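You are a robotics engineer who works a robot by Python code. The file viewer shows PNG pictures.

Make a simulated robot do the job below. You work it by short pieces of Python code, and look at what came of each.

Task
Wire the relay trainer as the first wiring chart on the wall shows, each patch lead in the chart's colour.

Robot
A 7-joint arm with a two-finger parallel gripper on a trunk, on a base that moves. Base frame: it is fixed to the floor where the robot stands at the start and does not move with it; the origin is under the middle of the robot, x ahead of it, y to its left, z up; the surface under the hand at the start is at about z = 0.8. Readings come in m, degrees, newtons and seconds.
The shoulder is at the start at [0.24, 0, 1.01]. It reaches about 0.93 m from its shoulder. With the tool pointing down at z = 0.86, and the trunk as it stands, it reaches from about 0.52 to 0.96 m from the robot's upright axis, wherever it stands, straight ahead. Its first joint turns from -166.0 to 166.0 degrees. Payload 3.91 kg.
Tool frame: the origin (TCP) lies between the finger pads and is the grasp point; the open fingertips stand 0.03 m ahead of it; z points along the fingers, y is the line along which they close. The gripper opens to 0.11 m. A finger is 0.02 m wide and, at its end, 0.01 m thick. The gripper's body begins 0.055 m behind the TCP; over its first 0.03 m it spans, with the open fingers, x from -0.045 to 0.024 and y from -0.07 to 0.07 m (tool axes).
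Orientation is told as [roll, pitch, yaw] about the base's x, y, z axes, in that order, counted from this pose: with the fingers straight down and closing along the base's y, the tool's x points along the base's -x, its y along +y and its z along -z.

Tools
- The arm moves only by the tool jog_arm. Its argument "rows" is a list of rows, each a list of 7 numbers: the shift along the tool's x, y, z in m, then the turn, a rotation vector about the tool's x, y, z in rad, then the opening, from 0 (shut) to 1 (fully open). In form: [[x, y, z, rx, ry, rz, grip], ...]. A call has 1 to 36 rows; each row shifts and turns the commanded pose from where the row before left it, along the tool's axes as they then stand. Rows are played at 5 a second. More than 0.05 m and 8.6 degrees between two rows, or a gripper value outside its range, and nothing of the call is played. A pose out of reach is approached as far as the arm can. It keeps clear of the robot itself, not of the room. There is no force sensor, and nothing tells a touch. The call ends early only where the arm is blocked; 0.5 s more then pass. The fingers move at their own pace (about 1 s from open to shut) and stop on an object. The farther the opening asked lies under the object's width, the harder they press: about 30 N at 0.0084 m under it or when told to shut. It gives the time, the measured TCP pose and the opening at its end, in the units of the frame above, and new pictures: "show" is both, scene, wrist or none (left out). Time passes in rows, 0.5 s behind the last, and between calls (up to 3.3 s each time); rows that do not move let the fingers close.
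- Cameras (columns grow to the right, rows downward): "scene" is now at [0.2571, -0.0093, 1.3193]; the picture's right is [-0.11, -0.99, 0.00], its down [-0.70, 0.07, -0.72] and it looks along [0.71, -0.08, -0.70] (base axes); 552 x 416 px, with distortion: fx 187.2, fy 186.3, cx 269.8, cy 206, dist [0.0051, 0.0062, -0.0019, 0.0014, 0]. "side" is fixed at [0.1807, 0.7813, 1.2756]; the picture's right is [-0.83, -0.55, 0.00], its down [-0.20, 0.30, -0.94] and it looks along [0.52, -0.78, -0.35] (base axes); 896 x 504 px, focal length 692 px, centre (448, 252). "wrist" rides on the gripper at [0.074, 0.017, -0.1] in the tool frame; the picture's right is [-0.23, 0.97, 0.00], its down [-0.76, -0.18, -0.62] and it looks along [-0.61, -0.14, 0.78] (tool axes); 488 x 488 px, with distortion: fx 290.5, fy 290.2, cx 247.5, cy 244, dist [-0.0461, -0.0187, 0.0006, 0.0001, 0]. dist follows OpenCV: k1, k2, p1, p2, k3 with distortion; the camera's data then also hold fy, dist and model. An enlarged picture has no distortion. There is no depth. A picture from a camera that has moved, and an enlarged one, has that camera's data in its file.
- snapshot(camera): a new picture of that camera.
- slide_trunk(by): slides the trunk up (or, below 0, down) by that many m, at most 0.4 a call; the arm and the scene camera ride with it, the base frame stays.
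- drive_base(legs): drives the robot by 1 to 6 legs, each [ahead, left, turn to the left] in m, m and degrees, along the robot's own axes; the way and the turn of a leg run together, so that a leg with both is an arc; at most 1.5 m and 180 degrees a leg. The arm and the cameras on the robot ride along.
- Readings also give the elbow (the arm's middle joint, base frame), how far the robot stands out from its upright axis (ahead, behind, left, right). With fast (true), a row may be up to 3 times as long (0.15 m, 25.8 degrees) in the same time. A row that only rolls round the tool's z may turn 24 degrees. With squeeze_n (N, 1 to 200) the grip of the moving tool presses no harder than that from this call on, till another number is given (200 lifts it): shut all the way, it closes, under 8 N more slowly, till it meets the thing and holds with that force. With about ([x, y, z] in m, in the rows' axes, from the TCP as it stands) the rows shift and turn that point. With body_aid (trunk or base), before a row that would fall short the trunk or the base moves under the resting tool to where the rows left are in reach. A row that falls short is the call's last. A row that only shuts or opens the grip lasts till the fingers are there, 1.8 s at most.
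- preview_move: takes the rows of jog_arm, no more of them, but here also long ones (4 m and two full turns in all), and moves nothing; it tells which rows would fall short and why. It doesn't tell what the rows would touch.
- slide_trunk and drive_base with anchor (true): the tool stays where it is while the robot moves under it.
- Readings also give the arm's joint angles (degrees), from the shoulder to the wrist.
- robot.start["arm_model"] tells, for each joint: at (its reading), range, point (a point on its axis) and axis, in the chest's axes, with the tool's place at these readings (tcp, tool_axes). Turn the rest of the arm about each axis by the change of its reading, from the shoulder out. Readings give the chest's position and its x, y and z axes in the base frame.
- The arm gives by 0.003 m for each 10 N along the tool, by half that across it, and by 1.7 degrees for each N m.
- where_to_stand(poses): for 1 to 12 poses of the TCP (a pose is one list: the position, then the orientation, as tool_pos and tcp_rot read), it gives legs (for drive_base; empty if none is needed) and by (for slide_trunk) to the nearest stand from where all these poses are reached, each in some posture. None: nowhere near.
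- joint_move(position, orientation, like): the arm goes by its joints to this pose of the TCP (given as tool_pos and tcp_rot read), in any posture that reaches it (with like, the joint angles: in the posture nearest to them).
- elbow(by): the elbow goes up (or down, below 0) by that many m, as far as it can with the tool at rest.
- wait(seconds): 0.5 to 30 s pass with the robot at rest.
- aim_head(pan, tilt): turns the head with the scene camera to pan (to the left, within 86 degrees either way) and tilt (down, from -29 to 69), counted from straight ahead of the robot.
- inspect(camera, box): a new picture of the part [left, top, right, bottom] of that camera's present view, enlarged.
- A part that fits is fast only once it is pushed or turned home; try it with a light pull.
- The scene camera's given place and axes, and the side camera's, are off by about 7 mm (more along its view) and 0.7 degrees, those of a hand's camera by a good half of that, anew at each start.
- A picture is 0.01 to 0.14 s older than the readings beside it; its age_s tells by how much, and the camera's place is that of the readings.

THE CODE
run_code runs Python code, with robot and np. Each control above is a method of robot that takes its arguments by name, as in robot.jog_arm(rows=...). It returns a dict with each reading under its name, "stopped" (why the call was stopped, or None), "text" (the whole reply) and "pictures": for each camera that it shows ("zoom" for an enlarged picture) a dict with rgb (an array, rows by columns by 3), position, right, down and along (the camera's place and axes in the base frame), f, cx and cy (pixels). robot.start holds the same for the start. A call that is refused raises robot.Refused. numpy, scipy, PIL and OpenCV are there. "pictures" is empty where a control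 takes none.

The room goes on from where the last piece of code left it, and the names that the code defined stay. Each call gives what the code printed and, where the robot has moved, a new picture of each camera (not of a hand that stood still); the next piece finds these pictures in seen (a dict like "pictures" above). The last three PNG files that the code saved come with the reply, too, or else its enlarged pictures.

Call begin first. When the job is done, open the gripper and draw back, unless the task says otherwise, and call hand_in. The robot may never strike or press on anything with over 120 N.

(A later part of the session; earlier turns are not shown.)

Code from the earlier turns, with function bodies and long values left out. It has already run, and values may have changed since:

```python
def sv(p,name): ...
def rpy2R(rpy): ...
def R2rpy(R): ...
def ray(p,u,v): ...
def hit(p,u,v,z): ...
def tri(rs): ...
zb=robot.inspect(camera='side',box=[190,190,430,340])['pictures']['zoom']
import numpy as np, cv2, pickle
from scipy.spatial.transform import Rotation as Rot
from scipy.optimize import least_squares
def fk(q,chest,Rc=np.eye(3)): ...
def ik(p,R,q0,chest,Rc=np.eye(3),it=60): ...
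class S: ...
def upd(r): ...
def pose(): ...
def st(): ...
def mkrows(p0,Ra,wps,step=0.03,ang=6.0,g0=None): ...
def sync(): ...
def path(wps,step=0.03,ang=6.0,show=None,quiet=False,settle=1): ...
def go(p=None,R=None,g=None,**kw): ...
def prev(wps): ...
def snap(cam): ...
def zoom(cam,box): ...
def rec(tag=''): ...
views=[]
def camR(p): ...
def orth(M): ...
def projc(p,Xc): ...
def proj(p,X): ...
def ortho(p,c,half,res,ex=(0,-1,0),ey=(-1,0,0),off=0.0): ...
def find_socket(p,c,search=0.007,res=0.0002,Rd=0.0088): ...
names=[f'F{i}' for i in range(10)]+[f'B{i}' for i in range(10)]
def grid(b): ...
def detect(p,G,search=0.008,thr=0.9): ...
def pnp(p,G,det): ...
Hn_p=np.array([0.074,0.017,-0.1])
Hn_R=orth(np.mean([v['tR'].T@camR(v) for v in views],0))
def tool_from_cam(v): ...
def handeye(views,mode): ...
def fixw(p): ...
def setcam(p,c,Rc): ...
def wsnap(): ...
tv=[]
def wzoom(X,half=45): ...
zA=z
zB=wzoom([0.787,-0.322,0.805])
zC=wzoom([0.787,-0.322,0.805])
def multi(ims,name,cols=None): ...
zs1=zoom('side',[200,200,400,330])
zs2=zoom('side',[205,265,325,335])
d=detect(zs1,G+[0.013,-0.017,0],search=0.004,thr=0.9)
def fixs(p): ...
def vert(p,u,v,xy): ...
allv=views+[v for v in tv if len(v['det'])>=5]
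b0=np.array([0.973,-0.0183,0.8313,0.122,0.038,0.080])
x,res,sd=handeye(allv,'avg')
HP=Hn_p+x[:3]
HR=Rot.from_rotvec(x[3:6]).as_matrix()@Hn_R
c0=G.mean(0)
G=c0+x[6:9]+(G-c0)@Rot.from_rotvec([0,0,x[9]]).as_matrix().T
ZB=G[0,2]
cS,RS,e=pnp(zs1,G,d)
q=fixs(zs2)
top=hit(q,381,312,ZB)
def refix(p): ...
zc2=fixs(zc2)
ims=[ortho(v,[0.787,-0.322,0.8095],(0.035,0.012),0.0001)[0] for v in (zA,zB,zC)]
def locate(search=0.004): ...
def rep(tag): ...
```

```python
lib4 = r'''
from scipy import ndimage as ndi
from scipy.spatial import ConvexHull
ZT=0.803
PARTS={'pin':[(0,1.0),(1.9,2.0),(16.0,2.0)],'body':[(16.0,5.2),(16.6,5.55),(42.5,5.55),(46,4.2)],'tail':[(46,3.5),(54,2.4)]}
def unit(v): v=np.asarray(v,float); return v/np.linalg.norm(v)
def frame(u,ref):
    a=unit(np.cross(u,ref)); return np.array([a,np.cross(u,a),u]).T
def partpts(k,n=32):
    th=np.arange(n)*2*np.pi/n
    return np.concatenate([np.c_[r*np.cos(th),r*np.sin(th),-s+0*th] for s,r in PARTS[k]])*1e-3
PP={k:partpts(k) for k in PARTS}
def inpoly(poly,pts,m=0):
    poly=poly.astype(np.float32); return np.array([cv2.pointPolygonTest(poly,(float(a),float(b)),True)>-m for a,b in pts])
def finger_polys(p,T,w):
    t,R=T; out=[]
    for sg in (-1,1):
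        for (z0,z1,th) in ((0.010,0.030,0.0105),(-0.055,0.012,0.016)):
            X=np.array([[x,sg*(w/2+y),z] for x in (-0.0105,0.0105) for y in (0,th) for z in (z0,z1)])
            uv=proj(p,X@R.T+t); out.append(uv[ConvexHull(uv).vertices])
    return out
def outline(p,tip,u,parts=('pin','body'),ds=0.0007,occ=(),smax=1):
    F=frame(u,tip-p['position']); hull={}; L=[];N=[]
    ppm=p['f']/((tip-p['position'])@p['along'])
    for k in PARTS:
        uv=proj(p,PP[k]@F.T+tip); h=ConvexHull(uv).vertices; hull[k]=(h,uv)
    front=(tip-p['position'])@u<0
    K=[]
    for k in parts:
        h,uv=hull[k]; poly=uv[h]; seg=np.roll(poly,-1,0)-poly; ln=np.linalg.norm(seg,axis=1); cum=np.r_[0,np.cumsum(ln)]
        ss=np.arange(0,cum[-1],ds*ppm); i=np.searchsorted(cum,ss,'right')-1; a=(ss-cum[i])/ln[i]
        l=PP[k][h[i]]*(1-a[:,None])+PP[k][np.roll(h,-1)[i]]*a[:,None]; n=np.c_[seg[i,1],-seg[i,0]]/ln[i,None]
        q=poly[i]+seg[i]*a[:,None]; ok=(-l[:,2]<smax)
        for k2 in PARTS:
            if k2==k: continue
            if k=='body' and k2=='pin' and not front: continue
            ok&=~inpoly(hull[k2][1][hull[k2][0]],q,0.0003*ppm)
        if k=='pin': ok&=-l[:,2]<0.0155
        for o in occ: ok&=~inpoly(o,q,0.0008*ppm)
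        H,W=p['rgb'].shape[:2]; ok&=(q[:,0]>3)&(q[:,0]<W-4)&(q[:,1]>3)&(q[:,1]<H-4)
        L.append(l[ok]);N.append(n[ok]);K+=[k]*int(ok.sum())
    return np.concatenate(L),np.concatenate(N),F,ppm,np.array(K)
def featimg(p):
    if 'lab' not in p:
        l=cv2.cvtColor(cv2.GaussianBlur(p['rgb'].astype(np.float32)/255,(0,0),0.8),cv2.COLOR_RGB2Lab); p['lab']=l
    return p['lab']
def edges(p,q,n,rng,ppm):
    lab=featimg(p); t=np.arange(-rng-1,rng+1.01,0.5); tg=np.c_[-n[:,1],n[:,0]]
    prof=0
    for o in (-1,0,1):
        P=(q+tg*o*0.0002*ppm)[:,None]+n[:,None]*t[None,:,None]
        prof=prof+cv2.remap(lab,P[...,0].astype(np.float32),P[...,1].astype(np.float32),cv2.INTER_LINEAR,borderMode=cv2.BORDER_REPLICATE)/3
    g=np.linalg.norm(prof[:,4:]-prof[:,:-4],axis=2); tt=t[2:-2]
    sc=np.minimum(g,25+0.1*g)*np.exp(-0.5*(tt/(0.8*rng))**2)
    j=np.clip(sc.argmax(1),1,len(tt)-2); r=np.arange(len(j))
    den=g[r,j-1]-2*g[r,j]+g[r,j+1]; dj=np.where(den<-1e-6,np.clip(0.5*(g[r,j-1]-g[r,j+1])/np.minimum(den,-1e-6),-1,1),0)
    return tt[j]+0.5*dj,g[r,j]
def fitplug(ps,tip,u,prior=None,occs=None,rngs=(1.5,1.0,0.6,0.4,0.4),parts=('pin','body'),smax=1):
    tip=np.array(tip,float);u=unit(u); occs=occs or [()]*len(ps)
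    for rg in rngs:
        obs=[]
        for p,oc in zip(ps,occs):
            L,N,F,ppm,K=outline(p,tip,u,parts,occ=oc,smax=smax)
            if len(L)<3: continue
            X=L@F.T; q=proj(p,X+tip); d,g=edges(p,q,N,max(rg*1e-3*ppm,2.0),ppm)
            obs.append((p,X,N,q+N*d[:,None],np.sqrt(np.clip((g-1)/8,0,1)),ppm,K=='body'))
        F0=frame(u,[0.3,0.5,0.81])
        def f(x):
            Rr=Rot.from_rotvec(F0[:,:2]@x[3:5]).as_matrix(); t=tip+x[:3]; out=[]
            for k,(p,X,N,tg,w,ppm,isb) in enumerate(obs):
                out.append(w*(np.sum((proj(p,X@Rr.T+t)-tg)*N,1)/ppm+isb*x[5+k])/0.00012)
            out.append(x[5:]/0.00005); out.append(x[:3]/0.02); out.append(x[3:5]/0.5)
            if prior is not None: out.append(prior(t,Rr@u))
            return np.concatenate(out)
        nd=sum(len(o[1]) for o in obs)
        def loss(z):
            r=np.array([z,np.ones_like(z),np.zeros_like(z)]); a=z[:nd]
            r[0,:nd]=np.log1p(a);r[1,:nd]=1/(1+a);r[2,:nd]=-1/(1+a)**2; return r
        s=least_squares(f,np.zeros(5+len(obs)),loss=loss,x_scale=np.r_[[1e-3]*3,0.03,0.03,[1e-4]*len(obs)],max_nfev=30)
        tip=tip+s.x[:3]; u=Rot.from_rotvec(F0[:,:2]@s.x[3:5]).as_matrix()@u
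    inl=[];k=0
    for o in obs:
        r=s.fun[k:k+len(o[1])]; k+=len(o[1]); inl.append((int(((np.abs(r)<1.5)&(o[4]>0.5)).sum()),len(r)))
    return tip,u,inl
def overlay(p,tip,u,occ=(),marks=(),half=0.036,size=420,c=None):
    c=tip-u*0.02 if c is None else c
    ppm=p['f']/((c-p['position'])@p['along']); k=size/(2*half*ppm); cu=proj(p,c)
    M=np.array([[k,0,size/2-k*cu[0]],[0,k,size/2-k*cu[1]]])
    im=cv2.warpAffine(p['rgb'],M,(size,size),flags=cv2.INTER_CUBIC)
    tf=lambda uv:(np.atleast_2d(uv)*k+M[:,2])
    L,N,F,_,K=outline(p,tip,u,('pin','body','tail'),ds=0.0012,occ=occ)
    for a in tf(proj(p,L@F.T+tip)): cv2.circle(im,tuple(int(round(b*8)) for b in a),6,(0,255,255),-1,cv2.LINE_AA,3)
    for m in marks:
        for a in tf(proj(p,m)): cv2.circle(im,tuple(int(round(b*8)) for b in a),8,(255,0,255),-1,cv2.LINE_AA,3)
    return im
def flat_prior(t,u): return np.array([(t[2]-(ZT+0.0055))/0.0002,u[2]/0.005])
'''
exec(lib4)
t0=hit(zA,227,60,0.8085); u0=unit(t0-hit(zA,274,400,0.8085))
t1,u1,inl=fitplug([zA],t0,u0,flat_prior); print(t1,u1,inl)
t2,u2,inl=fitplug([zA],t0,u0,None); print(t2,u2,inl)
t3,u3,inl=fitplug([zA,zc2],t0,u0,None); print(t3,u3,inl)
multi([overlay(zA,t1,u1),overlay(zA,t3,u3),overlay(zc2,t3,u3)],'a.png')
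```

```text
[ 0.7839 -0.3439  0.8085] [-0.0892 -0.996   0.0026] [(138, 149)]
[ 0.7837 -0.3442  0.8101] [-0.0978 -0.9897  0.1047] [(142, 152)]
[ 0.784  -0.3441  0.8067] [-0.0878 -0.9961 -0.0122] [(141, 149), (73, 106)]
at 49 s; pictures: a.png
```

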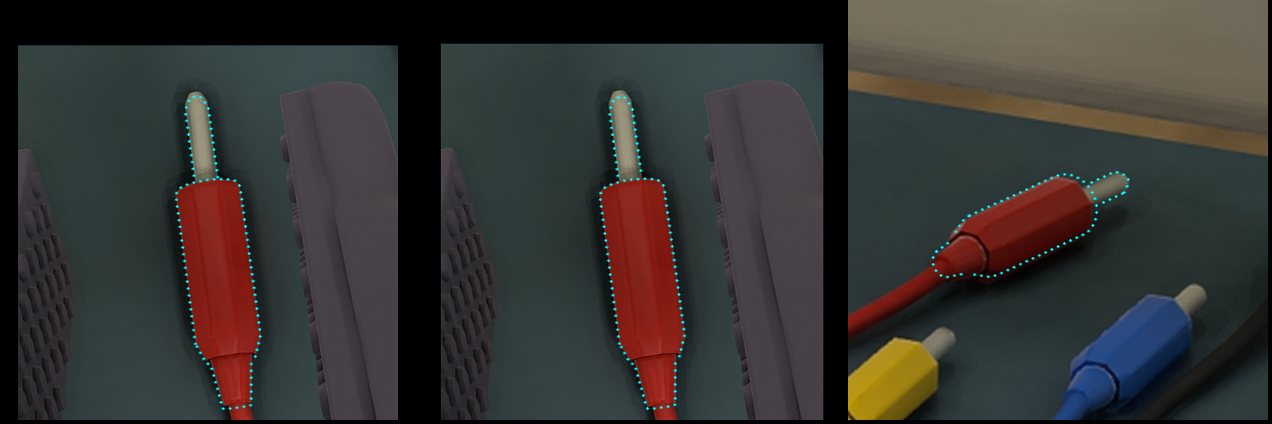

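```python
PARTS={'pin':[(0,1.0),(1.9,2.0),(17.0,2.0)],'body':[(17.0,5.2),(17.6,5.55),(43.5,5.55),(47,4.2)],'tail':[(47,3.5),(55,2.4)]}
PP={k:partpts(k) for k in PARTS}
lib4=lib4.replace("ok&=-l[:,2]<0.0155","ok&=-l[:,2]<0.0165"); exec(lib4[lib4.index('def unit'):])
CORN=np.array([-0.01,0,0.03])
def meas():
    w=robot.snapshot(camera='wrist')['pictures']['wrist']; a,b=tool_from_cam(w); pm,Rm=pose(); return (a+pm)/2,orth(b+Rm)
go([0.87,-0.15,0.97],rpy2R([0,10,60]),g=0.2)
Rp=rpy2R([0,45,87])
go(np.array([0.83,-0.30,0.86])-Rp@CORN,Rp); sync()
go(np.array([0.83,-0.30,0.812])-Rp@CORN,Rp,step=0.015,settle=2); 
for k in range(7):
    go(S.p+[0,0,-0.002],quiet=True,settle=2); p,R=meas(); c=p+R@CORN; cc=S.p+S.R@CORN
    print('cmd z',round(cc[2],4),'meas',c,np.round(S.err[1],2))
    if c[2]-cc[2]>0.004: break
z=zoom('side',[440,210,540,280]); sv(z,'a.png')
go(S.p+[0,0,0.03]); 
```

```text
at [ 0.8691 -0.1501  0.9735] [0.1, 10.0, 60.1] err mm [-0.9 -0.1  3.5] deg [0.  0.1 0.1] w 0.0215 q [-37 102  93 101  71  79  58] elb [0.69 0.18 1.2 ]
at [ 0.8293 -0.2887  0.8929] [0.6, 45.3, 87.1] err mm [-1.4 -2.8  4.6] deg [-0.3  0.4 -0.3] w 0.0215 q [-37  80  97 108  80  45  31] elb [0.69 0.19 1.07]
at [ 0.8322 -0.2853  0.8391] [-0.3, 44.7, 87.1] err mm [ 1.5  0.6 -1.2] deg [ 0.3 -0.2  0.3] w 0.0215 q [-37  76 102 106  83  42  34] elb [0.69 0.19 1.04]
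cmd z 0.81 meas [ 0.831  -0.2973  0.8096] [ 0.29 -0.3   0.38]
cmd z 0.808 meas [ 0.8316 -0.2977  0.8061] [ 0.29 -0.3   0.38]
cmd z 0.806 meas [ 0.8312 -0.297   0.804 ] [ 0.29 -0.3   0.38]
cmd z 0.804 meas [ 0.8311 -0.2968  0.8036] [ 0.29 -0.23  0.31]
cmd z 0.802 meas [ 0.8306 -0.2974  0.8003] [ 0.29 -0.3   0.38]
cmd z 0.8 meas [ 0.83   -0.2973  0.8001] [-0.  -0.   0.2]
cmd z 0.798 meas [ 0.83   -0.2972  0.7997] [-0.2   0.01  0.2 ]
at [ 0.8332 -0.2833  0.8549] [-0.2, 44.8, 87.1] err mm [ 2.5  2.6 -1.4] deg [ 0.2 -0.2  0.2] w 0.0218 q [-37  78 101 106  83  43  33] elb [0.69 0.18 1.05]
at 61 s; pictures: scene, wrist, side, a.png
```

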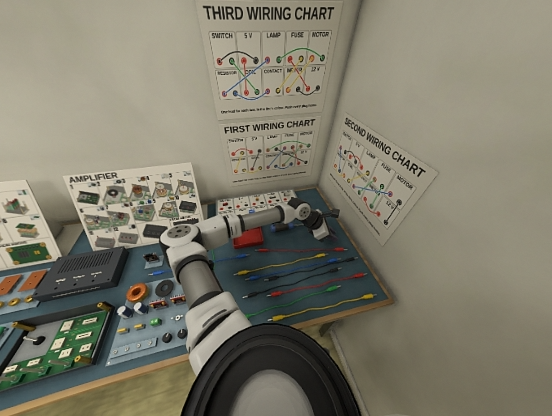

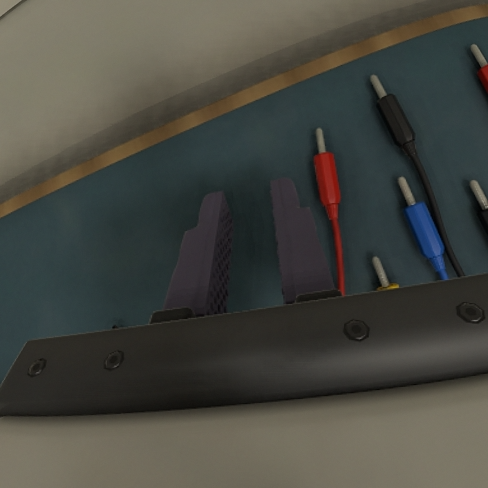

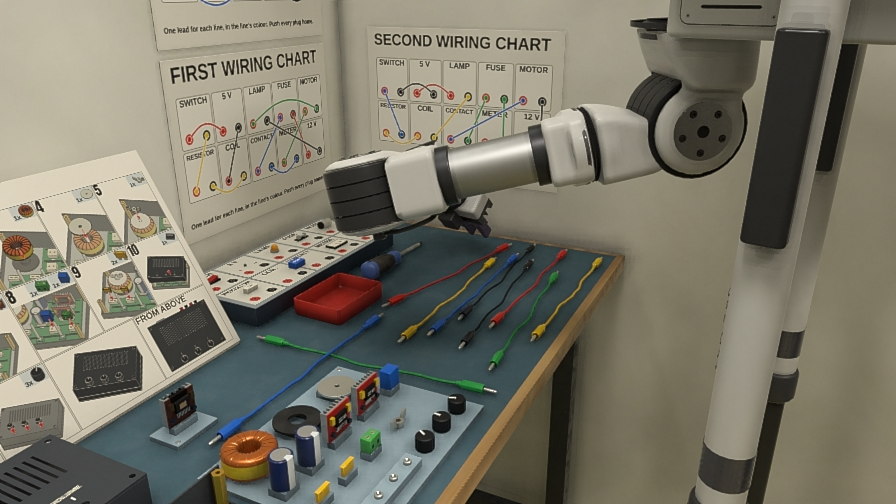

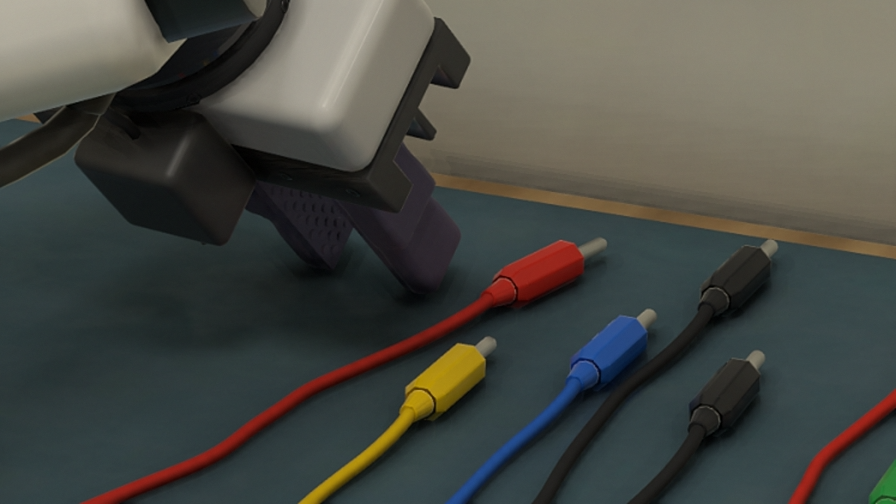

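```python
ZT=0.802; ZC=0.8012
def elbow_up(zt=1.22):
    e=S.last['elbow'][2]
    if e<zt-0.03:
        upd(robot.elbow(by=float(zt-e))); print('elbow',np.round(S.last['elbow'],3))
def csync():
    S.p,S.R=meas()
def pickpose(tip,u,alpha,sg=0.038,dz=0.0):
    uh=unit([u[0],u[1],0]); yaw=np.degrees(np.arctan2(-uh[1],-uh[0])); 
    if yaw<-60: yaw+=360
    el=np.degrees(np.arcsin(-u[2]))
    R=rpy2R([0,90-alpha-el,yaw]); c=tip-u*sg
    corner=np.array([c[0],c[1],max(ZC,c[2]-0.0063)+dz])
    return corner-R@CORN,R
def lookplug(tip,u,prior=flat_prior,half=None,rngs=(3,2,1.2,0.6,0.4,0.4)):
    w=wsnap(); c=tip-u*0.026; d=(c-w['position'])@w['along']; half=half or max(41,0.036*290/d)
    uv=np.clip(proj(w,c),half,488-half)
    z=fixw(zoom('wrist',[uv[0]-half,uv[1]-half,uv[0]+half,uv[1]+half]))
    occ=finger_polys(z,z['T'],S.last['grip_width'])
    t,uu,inl=fitplug([z],tip,u,prior,[occ],rngs=rngs)
    print('plug tip',t,'u',uu,'inl',inl,'moved',np.round((t-tip)*1e3,1))
    return t,uu,z,overlay(z,t,uu,occ,c=t-uu*0.027)
go(S.p+[0,0,0.02],g=0.24)
elbow_up()
tip,u=t1.copy(),u1.copy()
p,R=pickpose(tip,u,40,dz=0.025); go(p,R,settle=3)
tip,u,z,o1=lookplug(tip,u)
csync(); p,R=pickpose(tip,u,40,dz=0.005); go(p,R,step=0.01,settle=3)
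tip,u,z,o2=lookplug(tip,u)
csync(); p,R=pickpose(tip,u,40); go(p,R,step=0.01,settle=3)
p,R=meas(); print('corner',p+R@CORN)
tip,u,zpre,o3=lookplug(tip,u)
multi([o1,o2,o3],'a.png')
z=zoom('side',[460,210,560,280]); sv(z,'b.png')
```

```text
at [ 0.8325 -0.2833  0.8726] [-0.1, 44.7, 87.1] err mm [ 1.8  2.6 -3.7] deg [ 0.3 -0.1  0.2] w 0.0269 q [-37  79  99 107  82  44  32] elb [0.69 0.18 1.06]
elbow [0.718 0.137 1.212]
at [ 0.7902 -0.29    0.8528] [-0.4, 50.0, 85.0] err mm [ 1.5 -0.6 -1.2] deg [ 0.1 -0.3  0.4] w 0.0269 q [-31 100 121 113  40  14  62] elb [0.71 0.16 1.18]
plug tip [ 0.7847 -0.3449  0.8076] u [-0.0877 -0.9961  0.0032] inl [(142, 150)] moved [ 0.8 -1.  -0.9]
at [ 0.7897 -0.2888  0.8315] [-0.4, 49.9, 84.5] err mm [ 0.2  1.6 -1.6] deg [ 0.3 -0.3 -0.2] w 0.0269 q [-30  97 122 111  41  14  63] elb [0.72 0.16 1.16]
plug tip [ 0.7844 -0.3448  0.8075] u [-0.0876 -0.9961  0.0027] inl [(139, 150)] moved [-0.3  0.1 -0. ]
at [ 0.7876 -0.2904  0.8284] [0.4, 50.5, 85.1] err mm [-1.6 -0.   0.3] deg [-0.3  0.3 -0.2] w 0.0269 q [-31  96 122 111  41  14  64] elb [0.72 0.16 1.15]
corner [ 0.7859 -0.3068  0.8022]
plug tip [ 0.7834 -0.3448  0.8076] u [-0.0884 -0.9961  0.0033] inl [(136, 149)] moved [-0.9 -0.1  0. ]
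at 66 s; pictures: scene, wrist, side, a.png, b.png
```

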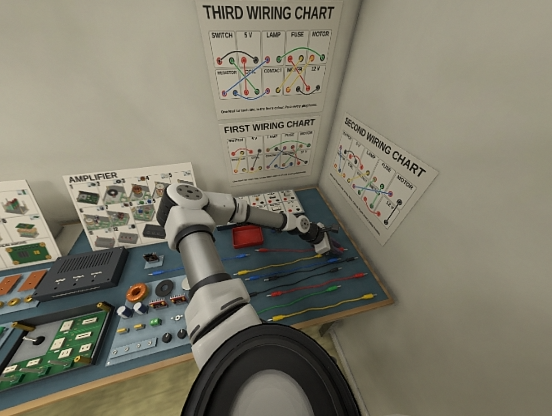

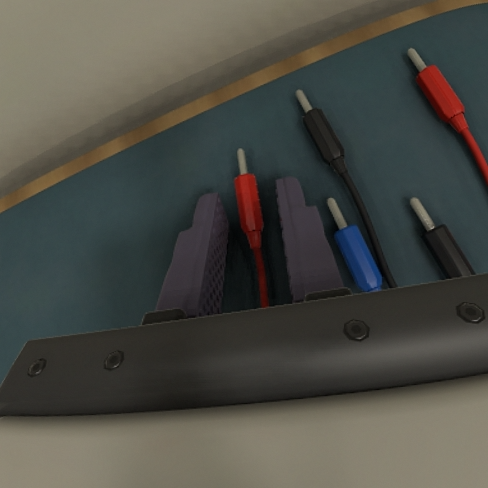

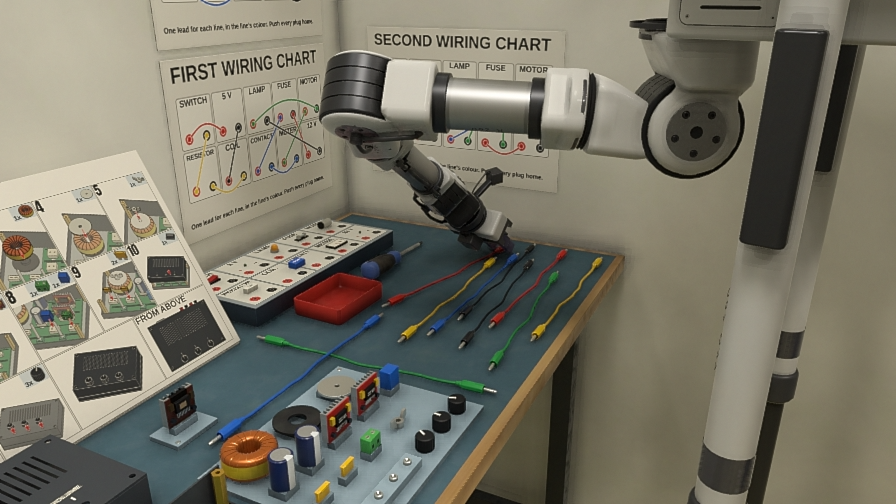

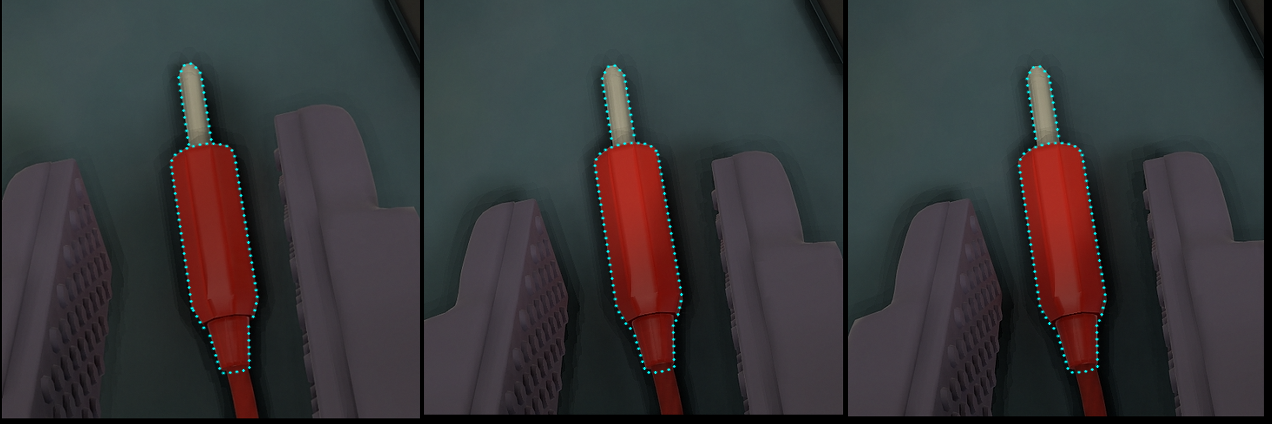

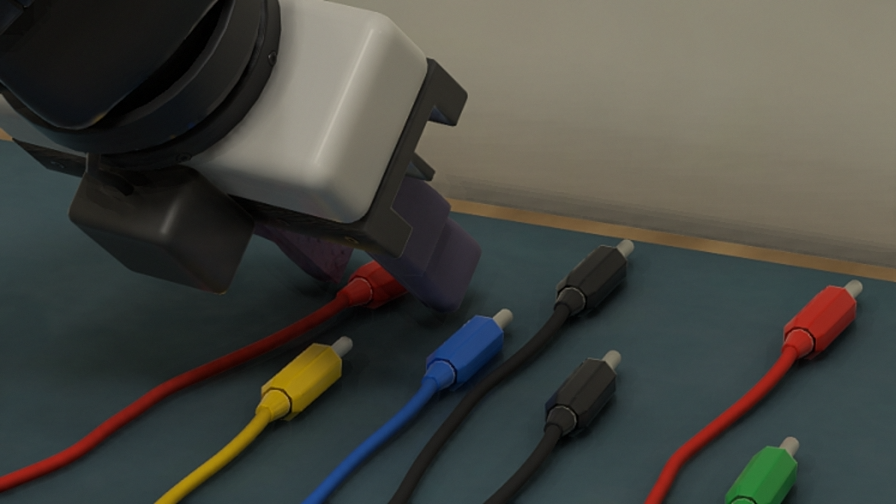

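```python
go(S.p+[0,0,-0.001],settle=2); p,R=meas(); print('corner',p+R@CORN)
tip,u,zpre,o3=lookplug(tip,u,rngs=(1.5,0.8,0.4))
t,R=zpre['T']; hand0=(R.T@(tip-t),R.T@u); print('expected in hand',hand0)
go(g=0.0,settle=2)
go(S.p+[0,0,0.03],step=0.01,settle=2)
def inhand(h0,sd=0.0015,sa=3.0,rngs=(2,1.2,0.6,0.4,0.4)):
    w=wsnap(); t,R=w['T']; ht,hu=h0[0].copy(),h0[1].copy(); ht[1]=0; hu[1]=0; hu=unit(hu)
    tip=t+R@ht; u=R@hu; c=tip-u*0.026; uv=proj(w,c); half=66
    z=fixw(zoom('wrist',[uv[0]-half,uv[1]-half,uv[0]+half,uv[1]+half])); t,R=z['T']
    vd=unit(ht-hu*0.038-HP); nn=np.array([hu[2],0,-hu[0]]); c0=ht-hu*0.038
    def prior(tt,uu):
        a=R.T@(tt-t); b=R.T@uu
        return np.array([((a-b*0.038)-c0)@nn/sd,b@nn/np.radians(sa)])
    occ=finger_polys(z,z['T'],max(S.last['grip_width'],0.0105))
    tt,uu,inl=fitplug([z],t+R@ht,R@hu,prior,[occ],rngs=rngs)
    a=R.T@(tt-t); b=R.T@uu
    print('in hand tip',a*1e3,'u',b,'alpha',round(np.degrees(np.arctan2(b[0],b[2])),1),'grasp pt',(a-b*0.038)*1e3,inl)
    return (a,b),z,overlay(z,tt,uu,occ,c=tt-uu*0.027,size=480,half=0.032)
hand,z,o=inhand(hand0)
multi([o,z],'a.png')
```

```text
at [ 0.7891 -0.2889  0.8271] [0.4, 50.5, 85.1] err mm [-0.1  1.5  0. ] deg [-0.3  0.3 -0.2] w 0.0269 q [-31  96 122 111  41  15  64] elb [0.72 0.16 1.15]
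corner [ 0.7874 -0.3051  0.8004]
plug tip [ 0.7839 -0.3439  0.8075] u [-0.0883 -0.9961  0.0012] inl [(139, 149)] moved [ 0.5  1.  -0.1]
expected in hand (array([0.0203, 0.    , 0.0555]), array([ 0.6376, -0.0024,  0.7704]))
at [ 0.7891 -0.2889  0.8271] [0.4, 50.5, 85.1] err mm [-0.1  1.5  0. ] deg [-0.3  0.3 -0.2] w 0.0098 q [-31  96 122 111  41  15  64] elb [0.72 0.16 1.15]
at [ 0.7886 -0.2898  0.8566] [0.4, 50.3, 85.2] err mm [-0.6  0.6 -0.5] deg [-0.1  0.3 -0.1] w 0.0098 q [-32 100 120 113  40  16  62] elb [0.71 0.16 1.18]
in hand tip [20.292   0.5371 55.7582] u [ 0.6507 -0.0011  0.7594] alpha 40.6 grasp pt [-4.4339  0.5778 26.9029] [(84, 88)]
at 69 s; pictures: scene, wrist, side, a.png
```

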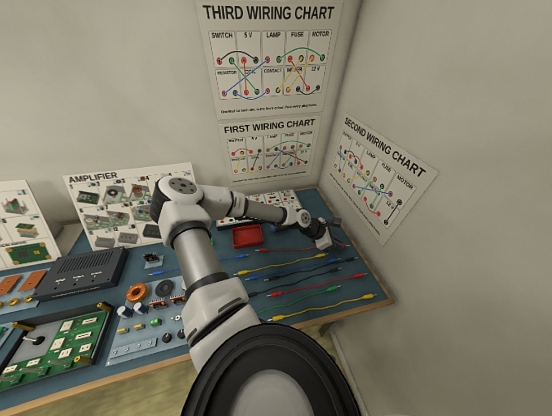

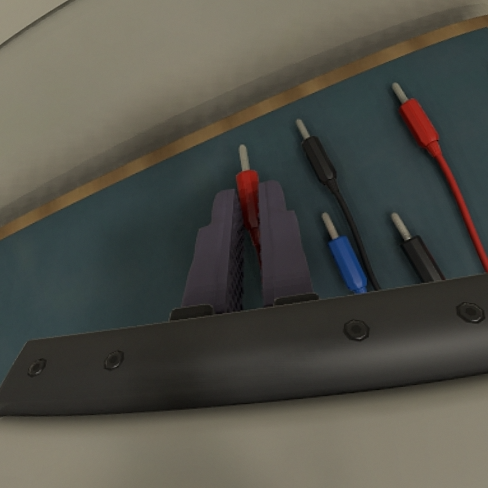

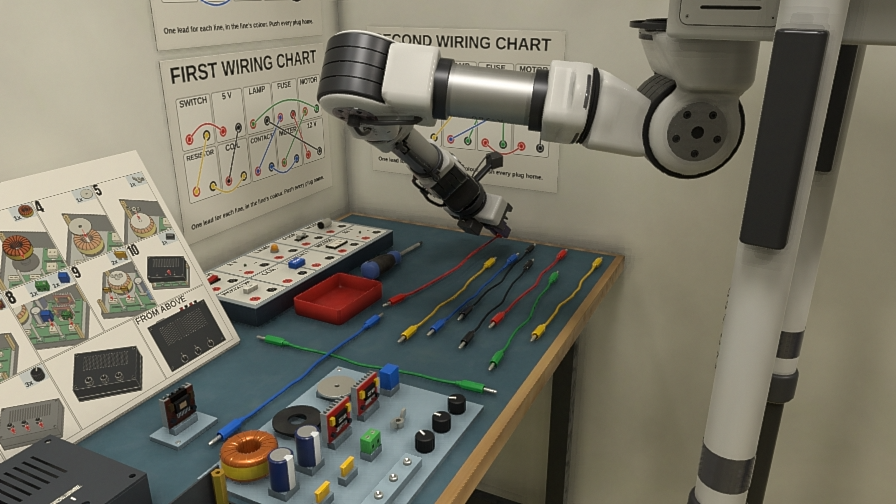

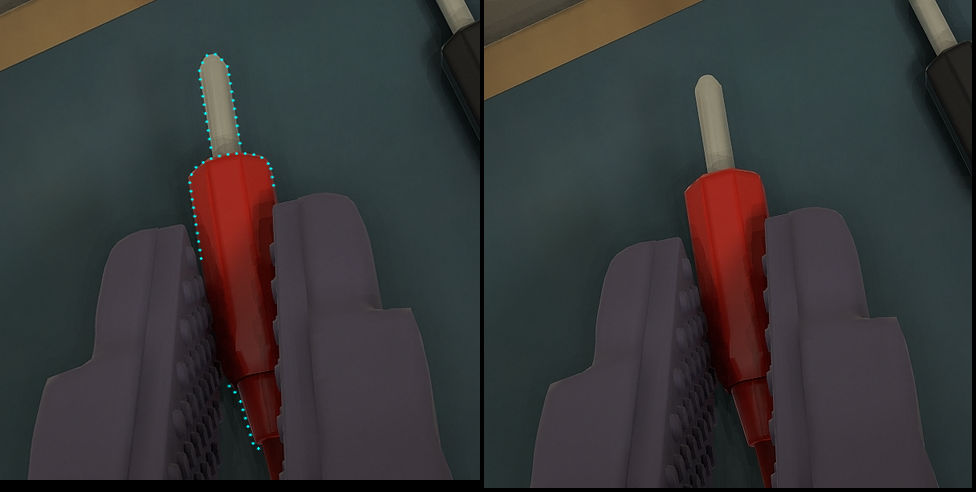

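```python
def plugR(yaw,hand,tilt=0.0):
    a=np.degrees(np.arctan2(hand[1][0],hand[1][2])); R=rpy2R([0,-a,0])
    u=R@hand[1]; ax=np.cross(u,[0,0,-1.]); R=Rot.from_rotvec(ax).as_matrix()@R
    return Rot.from_euler('z',yaw,degrees=True).as_matrix()@Rot.from_euler('y',tilt,degrees=True).as_matrix()@R
def plugpose(tip,yaw,tilt=0.0,h=None):
    h=h or hand; R=plugR(yaw,h,tilt); return np.array(tip)-R@h[0],R
wps=[([0.79,-0.2,0.95],rpy2R([0,35,85])),plugpose([0.81,-0.1,0.93],60)]
print(prev(wps))
path(wps,step=0.02,ang=5,settle=3)
z=zoom('side',[330,130,570,330]); sv(z,'a.png')
z=zoom('scene',[210,150,350,290]); sv(z,'b.png')
```

```text
every row is in reach
at [ 0.8007 -0.1167  0.9864] [0.3, -40.5, 59.6] err mm [0.6 1.7 0.9] deg [ 0.   0.2 -0.2] w 0.0098 q [-23 116 104 121  92 102  27] elb [0.71 0.1  1.28]
at 75 s; pictures: scene, wrist, side, a.png, b.png
```

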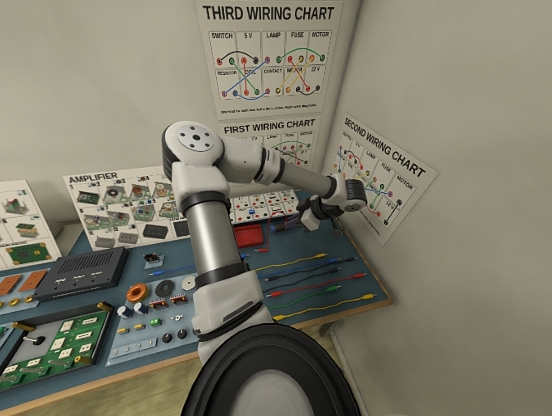

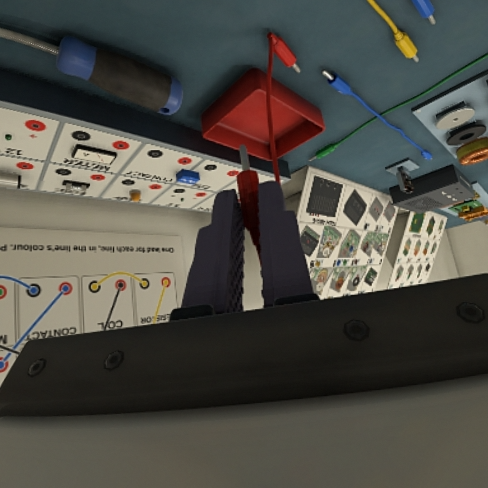

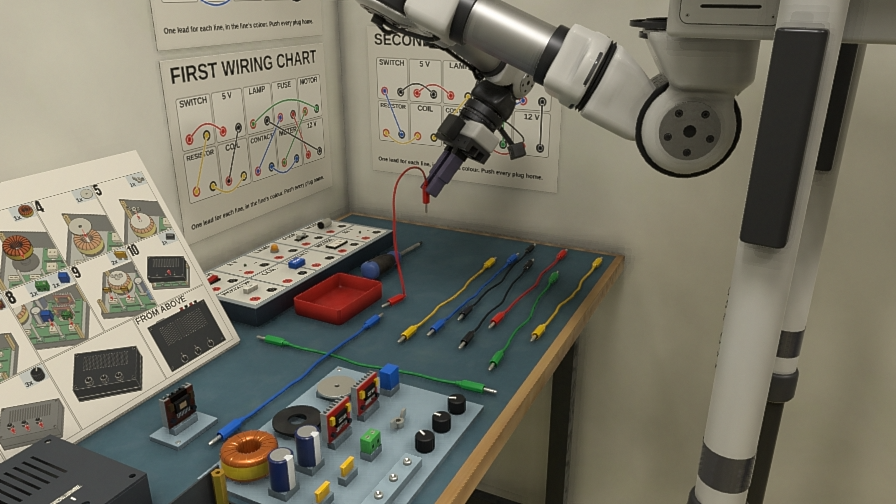

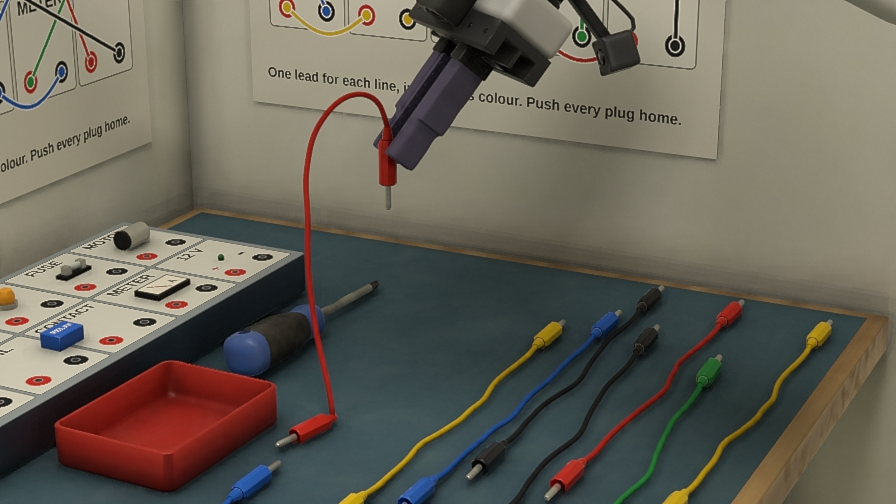

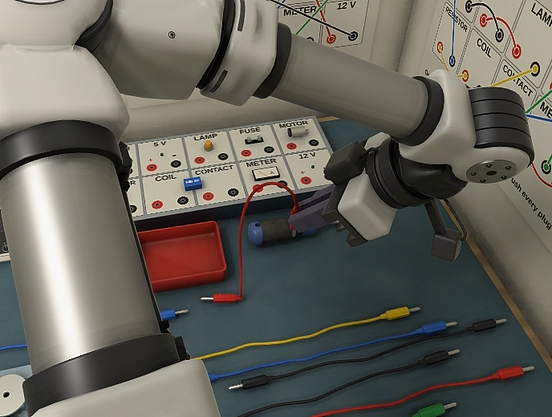

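```python
def szoom(X,hw=75):
    uv=proj(SIDE,X); hh=hw*504/896
    return fixs(zoom('side',[max(uv[0]-hw,0),max(uv[1]-hh,0),uv[0]+hw,uv[1]+hh]))
SIDE=fixs(snap('side'))
hand,z,o=inhand(hand)
t,R=z['T']; tip=t+R@hand[0]; u=R@hand[1]
zs=szoom(tip-u*0.025)
occ=[finger_polys(q,z['T'],0.0105) for q in (z,zs)]
tt,uu,inl=fitplug([z,zs],tip,u,None,occ,rngs=(2,1.5,1,0.6,0.5)); print((tt-tip)*1e3,u,uu,inl)
zk=szoom([0.815,-0.02,0.815]); 
multi([overlay(z,tt,uu,occ[0]),overlay(zs,tt,uu,occ[1]),zk['rgb'][:,200:700]],'a.png')
sc=snap('scene'); w=wsnap()
print('poster BR',hit(SIDE,240,345,ZT),'wall base',hit(SIDE,300,228,ZT),hit(SIDE,349,211,ZT),'right edge',hit(SIDE,623,256,ZT))
print('poster TR',tri([ray(SIDE,136,151),ray(sc,191,162)]),'BR',tri([ray(SIDE,240,345),ray(sc,208,233)]))
print('tray',[hit(fixs(zb),a,b,ZT+0.024) for a,b in ((397,362),(548,402),(690,310),(548,280))])
print('screwdriver',hit(fixs(zb),625,270,ZT+0.016),hit(fixs(zb),750,222,ZT+0.012),hit(fixs(zb),825,177,ZT+0.01))
zz=fixs(zb); print('scale mm/px',1e3*((np.array([0.91,-0.07,0.82])-zz['position'])@zz['along'])/zz['f'])
```

```text
in hand tip [20.571   0.7705 55.5519] u [0.6569 0.0041 0.754 ] alpha 41.1 grasp pt [-4.3907  0.6158 26.9008] [(84, 88)]
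[ 1.0318  1.403  -0.95  ] [-0.0122 -0.0049 -0.9999] [-0.0061  0.006  -1.    ] [(79, 88), (96, 109)]
poster BR [0.9097 0.222  0.802 ] wall base [ 1.2075 -0.1936  0.802 ] [ 1.2006 -0.3406  0.802 ] right edge [ 0.5828 -0.4118  0.802 ]
poster TR (array([1.0751, 0.2283, 1.0604]), [np.float64(0.0009384383323520649), np.float64(0.0009384383323522022)]) BR (array([0.9324, 0.2061, 0.7893]), [np.float64(0.001919405508935814), np.float64(0.0019194055089357107)])
tray [array([0.9216, 0.1008, 0.826 ]), array([0.8349, 0.0943, 0.826 ]), array([ 0.847 , -0.0209,  0.826 ]), array([ 0.93  , -0.0113,  0.826 ])]
screwdriver [ 0.9193 -0.0573  0.818 ] [ 0.9136 -0.1552  0.814 ] [ 0.9244 -0.2404  0.812 ]
scale mm/px 0.5159723487804714
at 75 s; pictures: a.png
```

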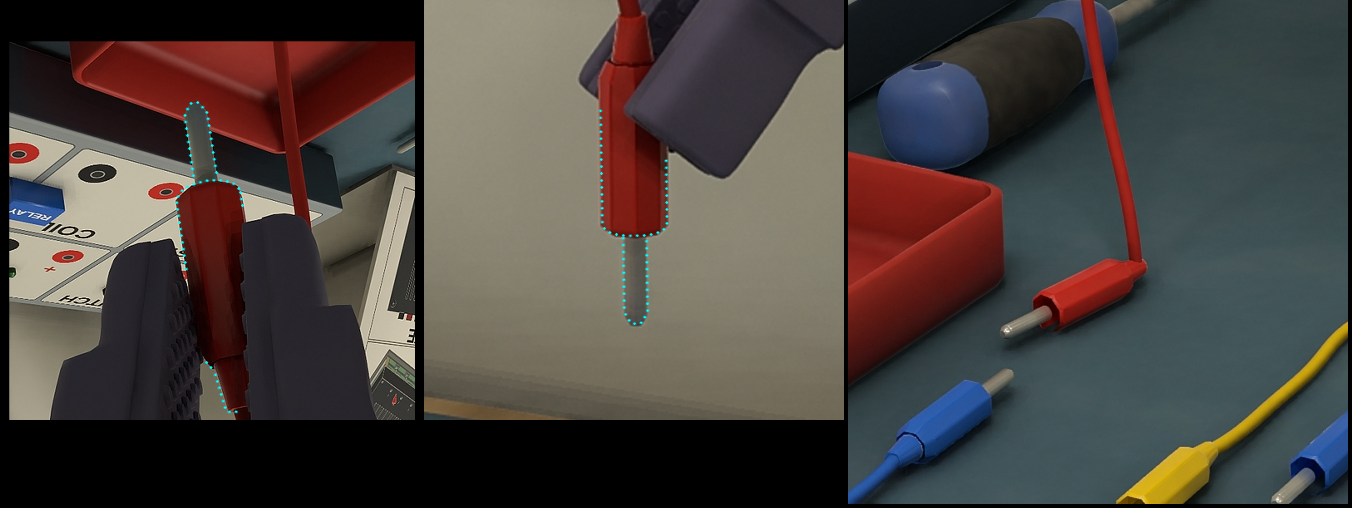

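```python
wps=[plugpose([0.805,-0.09,1.0],60),plugpose([0.82,-0.10,1.05],45),plugpose([0.93,-0.14,1.05],0)]
print(prev(wps))
path(wps,step=0.012,ang=4,settle=8)
z=fixs(zoom('side',[230,70,530,300])); sv(z,'a.png')
z2=zoom('scene',[210,120,350,260]); sv(z2,'b.png')
```

```text
every row is in reach
at [ 0.9099 -0.1391  1.1048] [-0.5, -41.1, 0.3] err mm [ 0.9  1.4 -0.6] deg [-0.1 -0.  -0. ] w 0.0098 q [-42 106  79 119 111  83  99] elb [0.67 0.21 1.24]
at 82 s; pictures: scene, wrist, side, a.png, b.png
```

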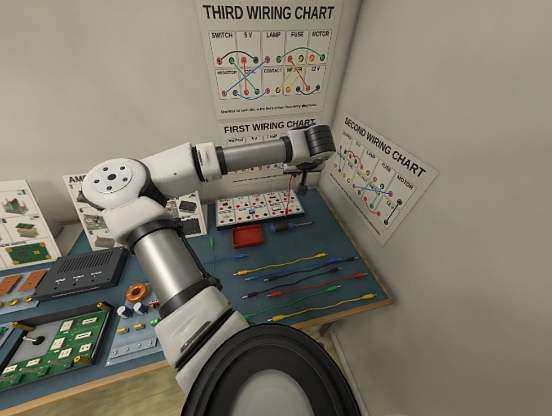

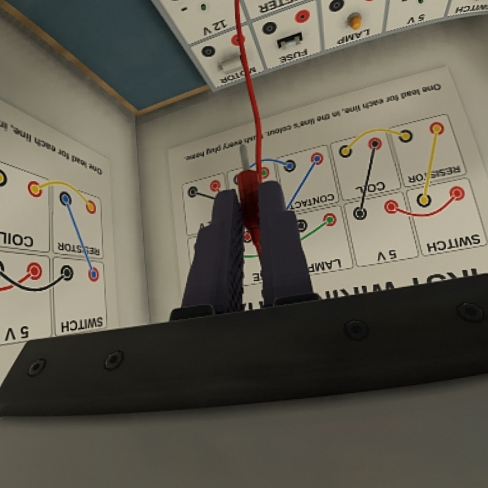

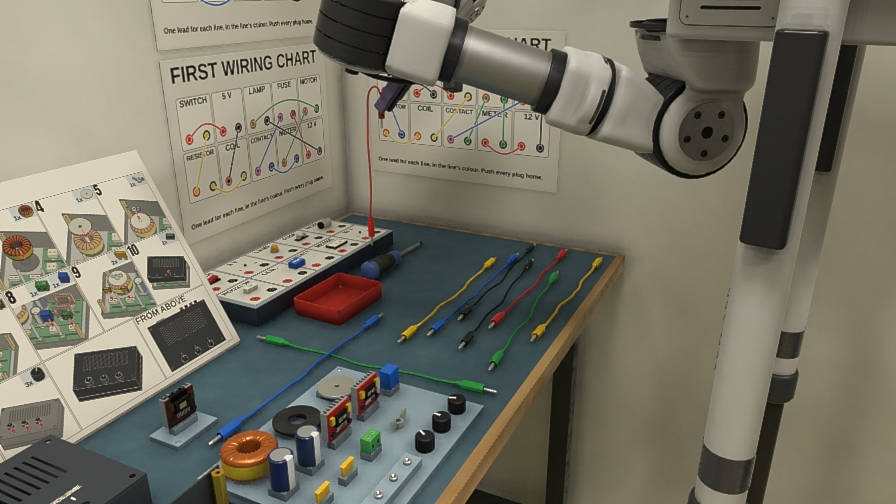

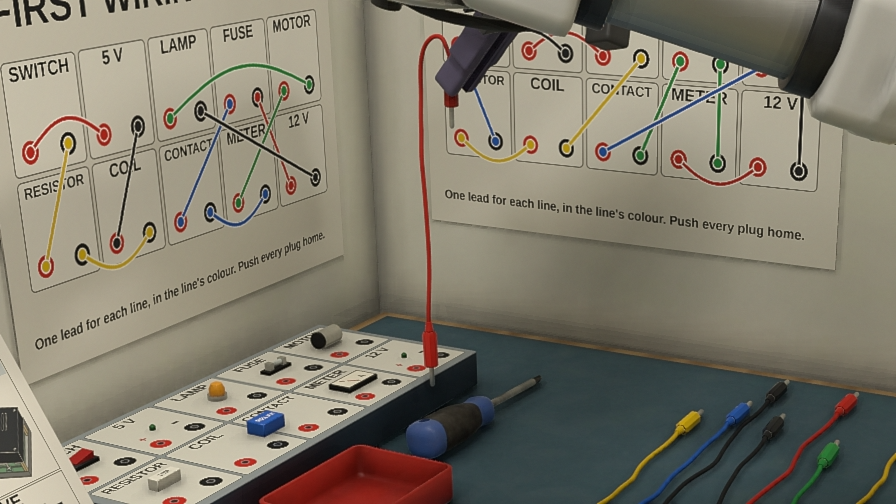

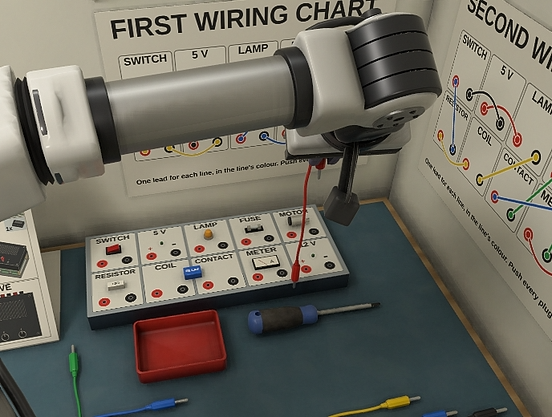

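```python
zh=zoom('scene',[210,170,310,240])
d=detect(zh,G,search=0.016,thr=0.8); off=np.median([d[i][1]-G[i] for i in d],0); d=detect(zh,G+off,search=0.003,thr=0.9)
c,Rc,e=pnp(zh,G,d); print(len(d),e,c-zh['position'],np.degrees(Rot.from_matrix(Rc@orth(camR(zh)).T).as_rotvec()))
SC_dp=orth(camR(zh)).T@(c-zh['position']); SC_dR=orth(camR(zh)).T@Rc
def fixh(p):
    R=orth(camR(p)); return setcam(dict(p),p['position']+R@SC_dp,R@SC_dR)
def hzoom(X,hw=46):
    s=fixh(snap('scene')); uv=proj(s,X); hh=hw*416/552
    return fixh(zoom('scene',[uv[0]-hw,uv[1]-hh,uv[0]+hw,uv[1]+hh]))
z2=fixh(z2)
print('free tip',tri([ray(z,433,386),ray(z2,294,287)]))
print('arch top',tri([ray(z,434,35),ray(z2,312,155)]))
```

```text
19 0.017346587642557493 [-0.0009  0.0085  0.0027] [-0.0614  0.0244  0.2939]
free tip (array([ 0.9542, -0.1272,  0.8347]), [np.float64(0.0014949690442946795), np.float64(0.0014949690442946403)])
arch top (array([ 0.9142, -0.1161,  1.1133]), [np.float64(0.0152191583754125), np.float64(0.015219158375412526)])
at 83 s; pictures: 163_zoom.png
```

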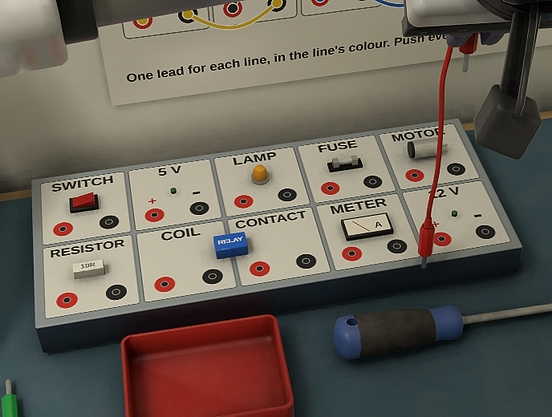

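```python
h0=np.array([0.956,-0.073,1.05])
wps=[plugpose([0.925,-0.14,1.08],0),plugpose(h0+[0,0,0.03],0)]
path(wps,step=0.01,settle=8)
z=szoom([0.98,-0.06,0.87],100); z2=hzoom([0.98,-0.06,0.87])
sv(z,'a.png'); sv(z2,'b.png')
```

```text
at [ 0.9347 -0.0706  1.1356] [-0.3, -40.6, 0.2] err mm [-0.3  2.9  0.2] deg [0.  0.5 0. ] w 0.0098 q [-51 106  75 115 107  80 111] elb [0.63 0.25 1.24]
at 87 s; pictures: scene, wrist, side, a.png, b.png
```

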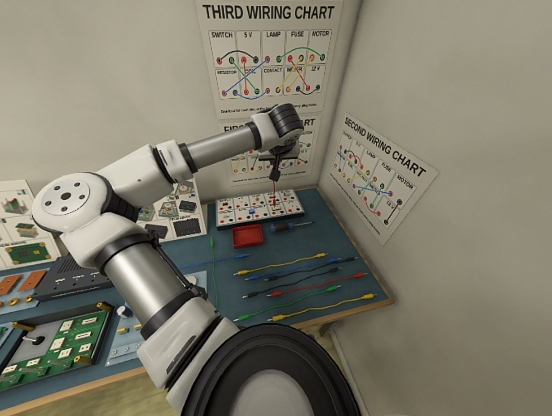

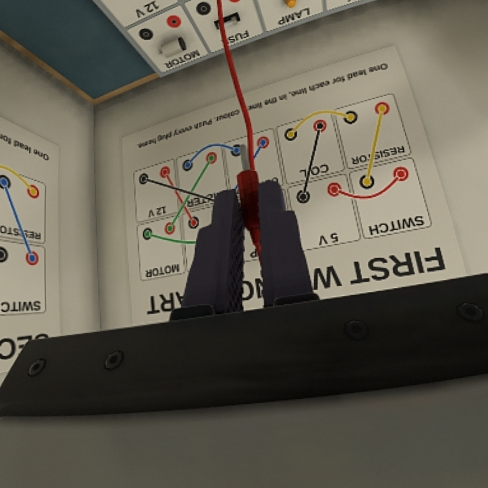

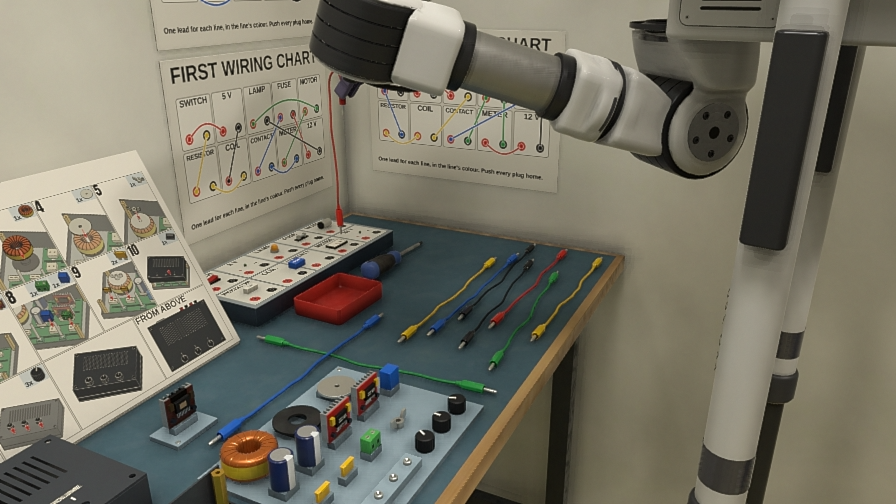

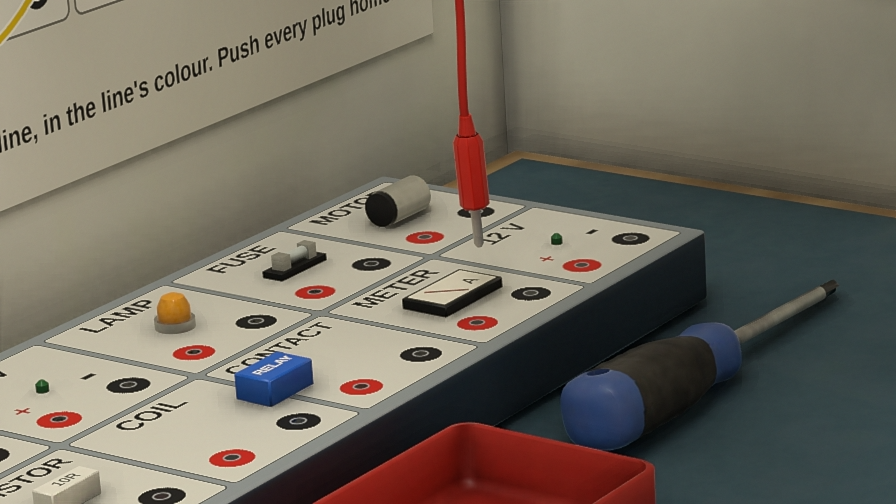

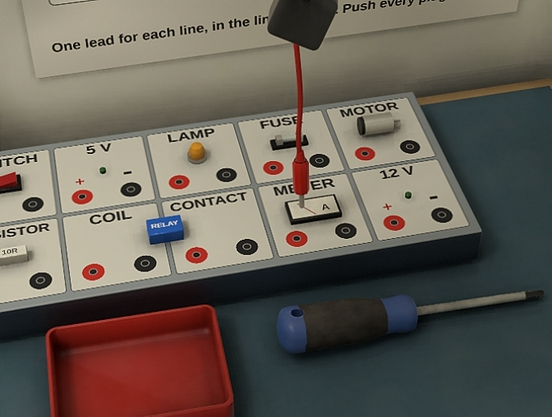

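```python
ft,e=tri([ray(z,479,247),ray(z2,302,208)]); print(ft,e)
def heldtip():
    p,R=meas(); return p+R@hand[0]
ht=heldtip(); off=ft-ht; print('off',off)
A=np.array([0.979,-0.058,ZB])
wps=[plugpose(A-off+[0,0,0.012],0),plugpose(A-off+[0,0,0.0],0),plugpose(A-off+[-0.003,0.03,-0.008],0),plugpose(A-off+[-0.006,0.055,-0.03],0),plugpose(A-off+[-0.007,0.07,-0.065],0)]
path(wps,step=0.005,settle=3)
z=szoom([0.98,-0.03,0.87],100); z2=hzoom([0.98,-0.03,0.87])
sv(z,'a.png'); sv(z2,'b.png')
```

```text
[ 0.9815 -0.0791  0.8665] [np.float64(0.0003454903030532805), np.float64(0.00034549030305353653)]
off [ 0.0267 -0.0092 -0.2141]
at [0.9248 0.0228 1.0387] [-0.3, -40.6, 0.2] err mm [ 0.5  2.1 -1.3] deg [0.  0.5 0. ] w 0.0098 q [-65  97  83 123 117  71 116] elb [0.57 0.31 1.18]
at 96 s; pictures: scene, wrist, side, a.png, b.png
```

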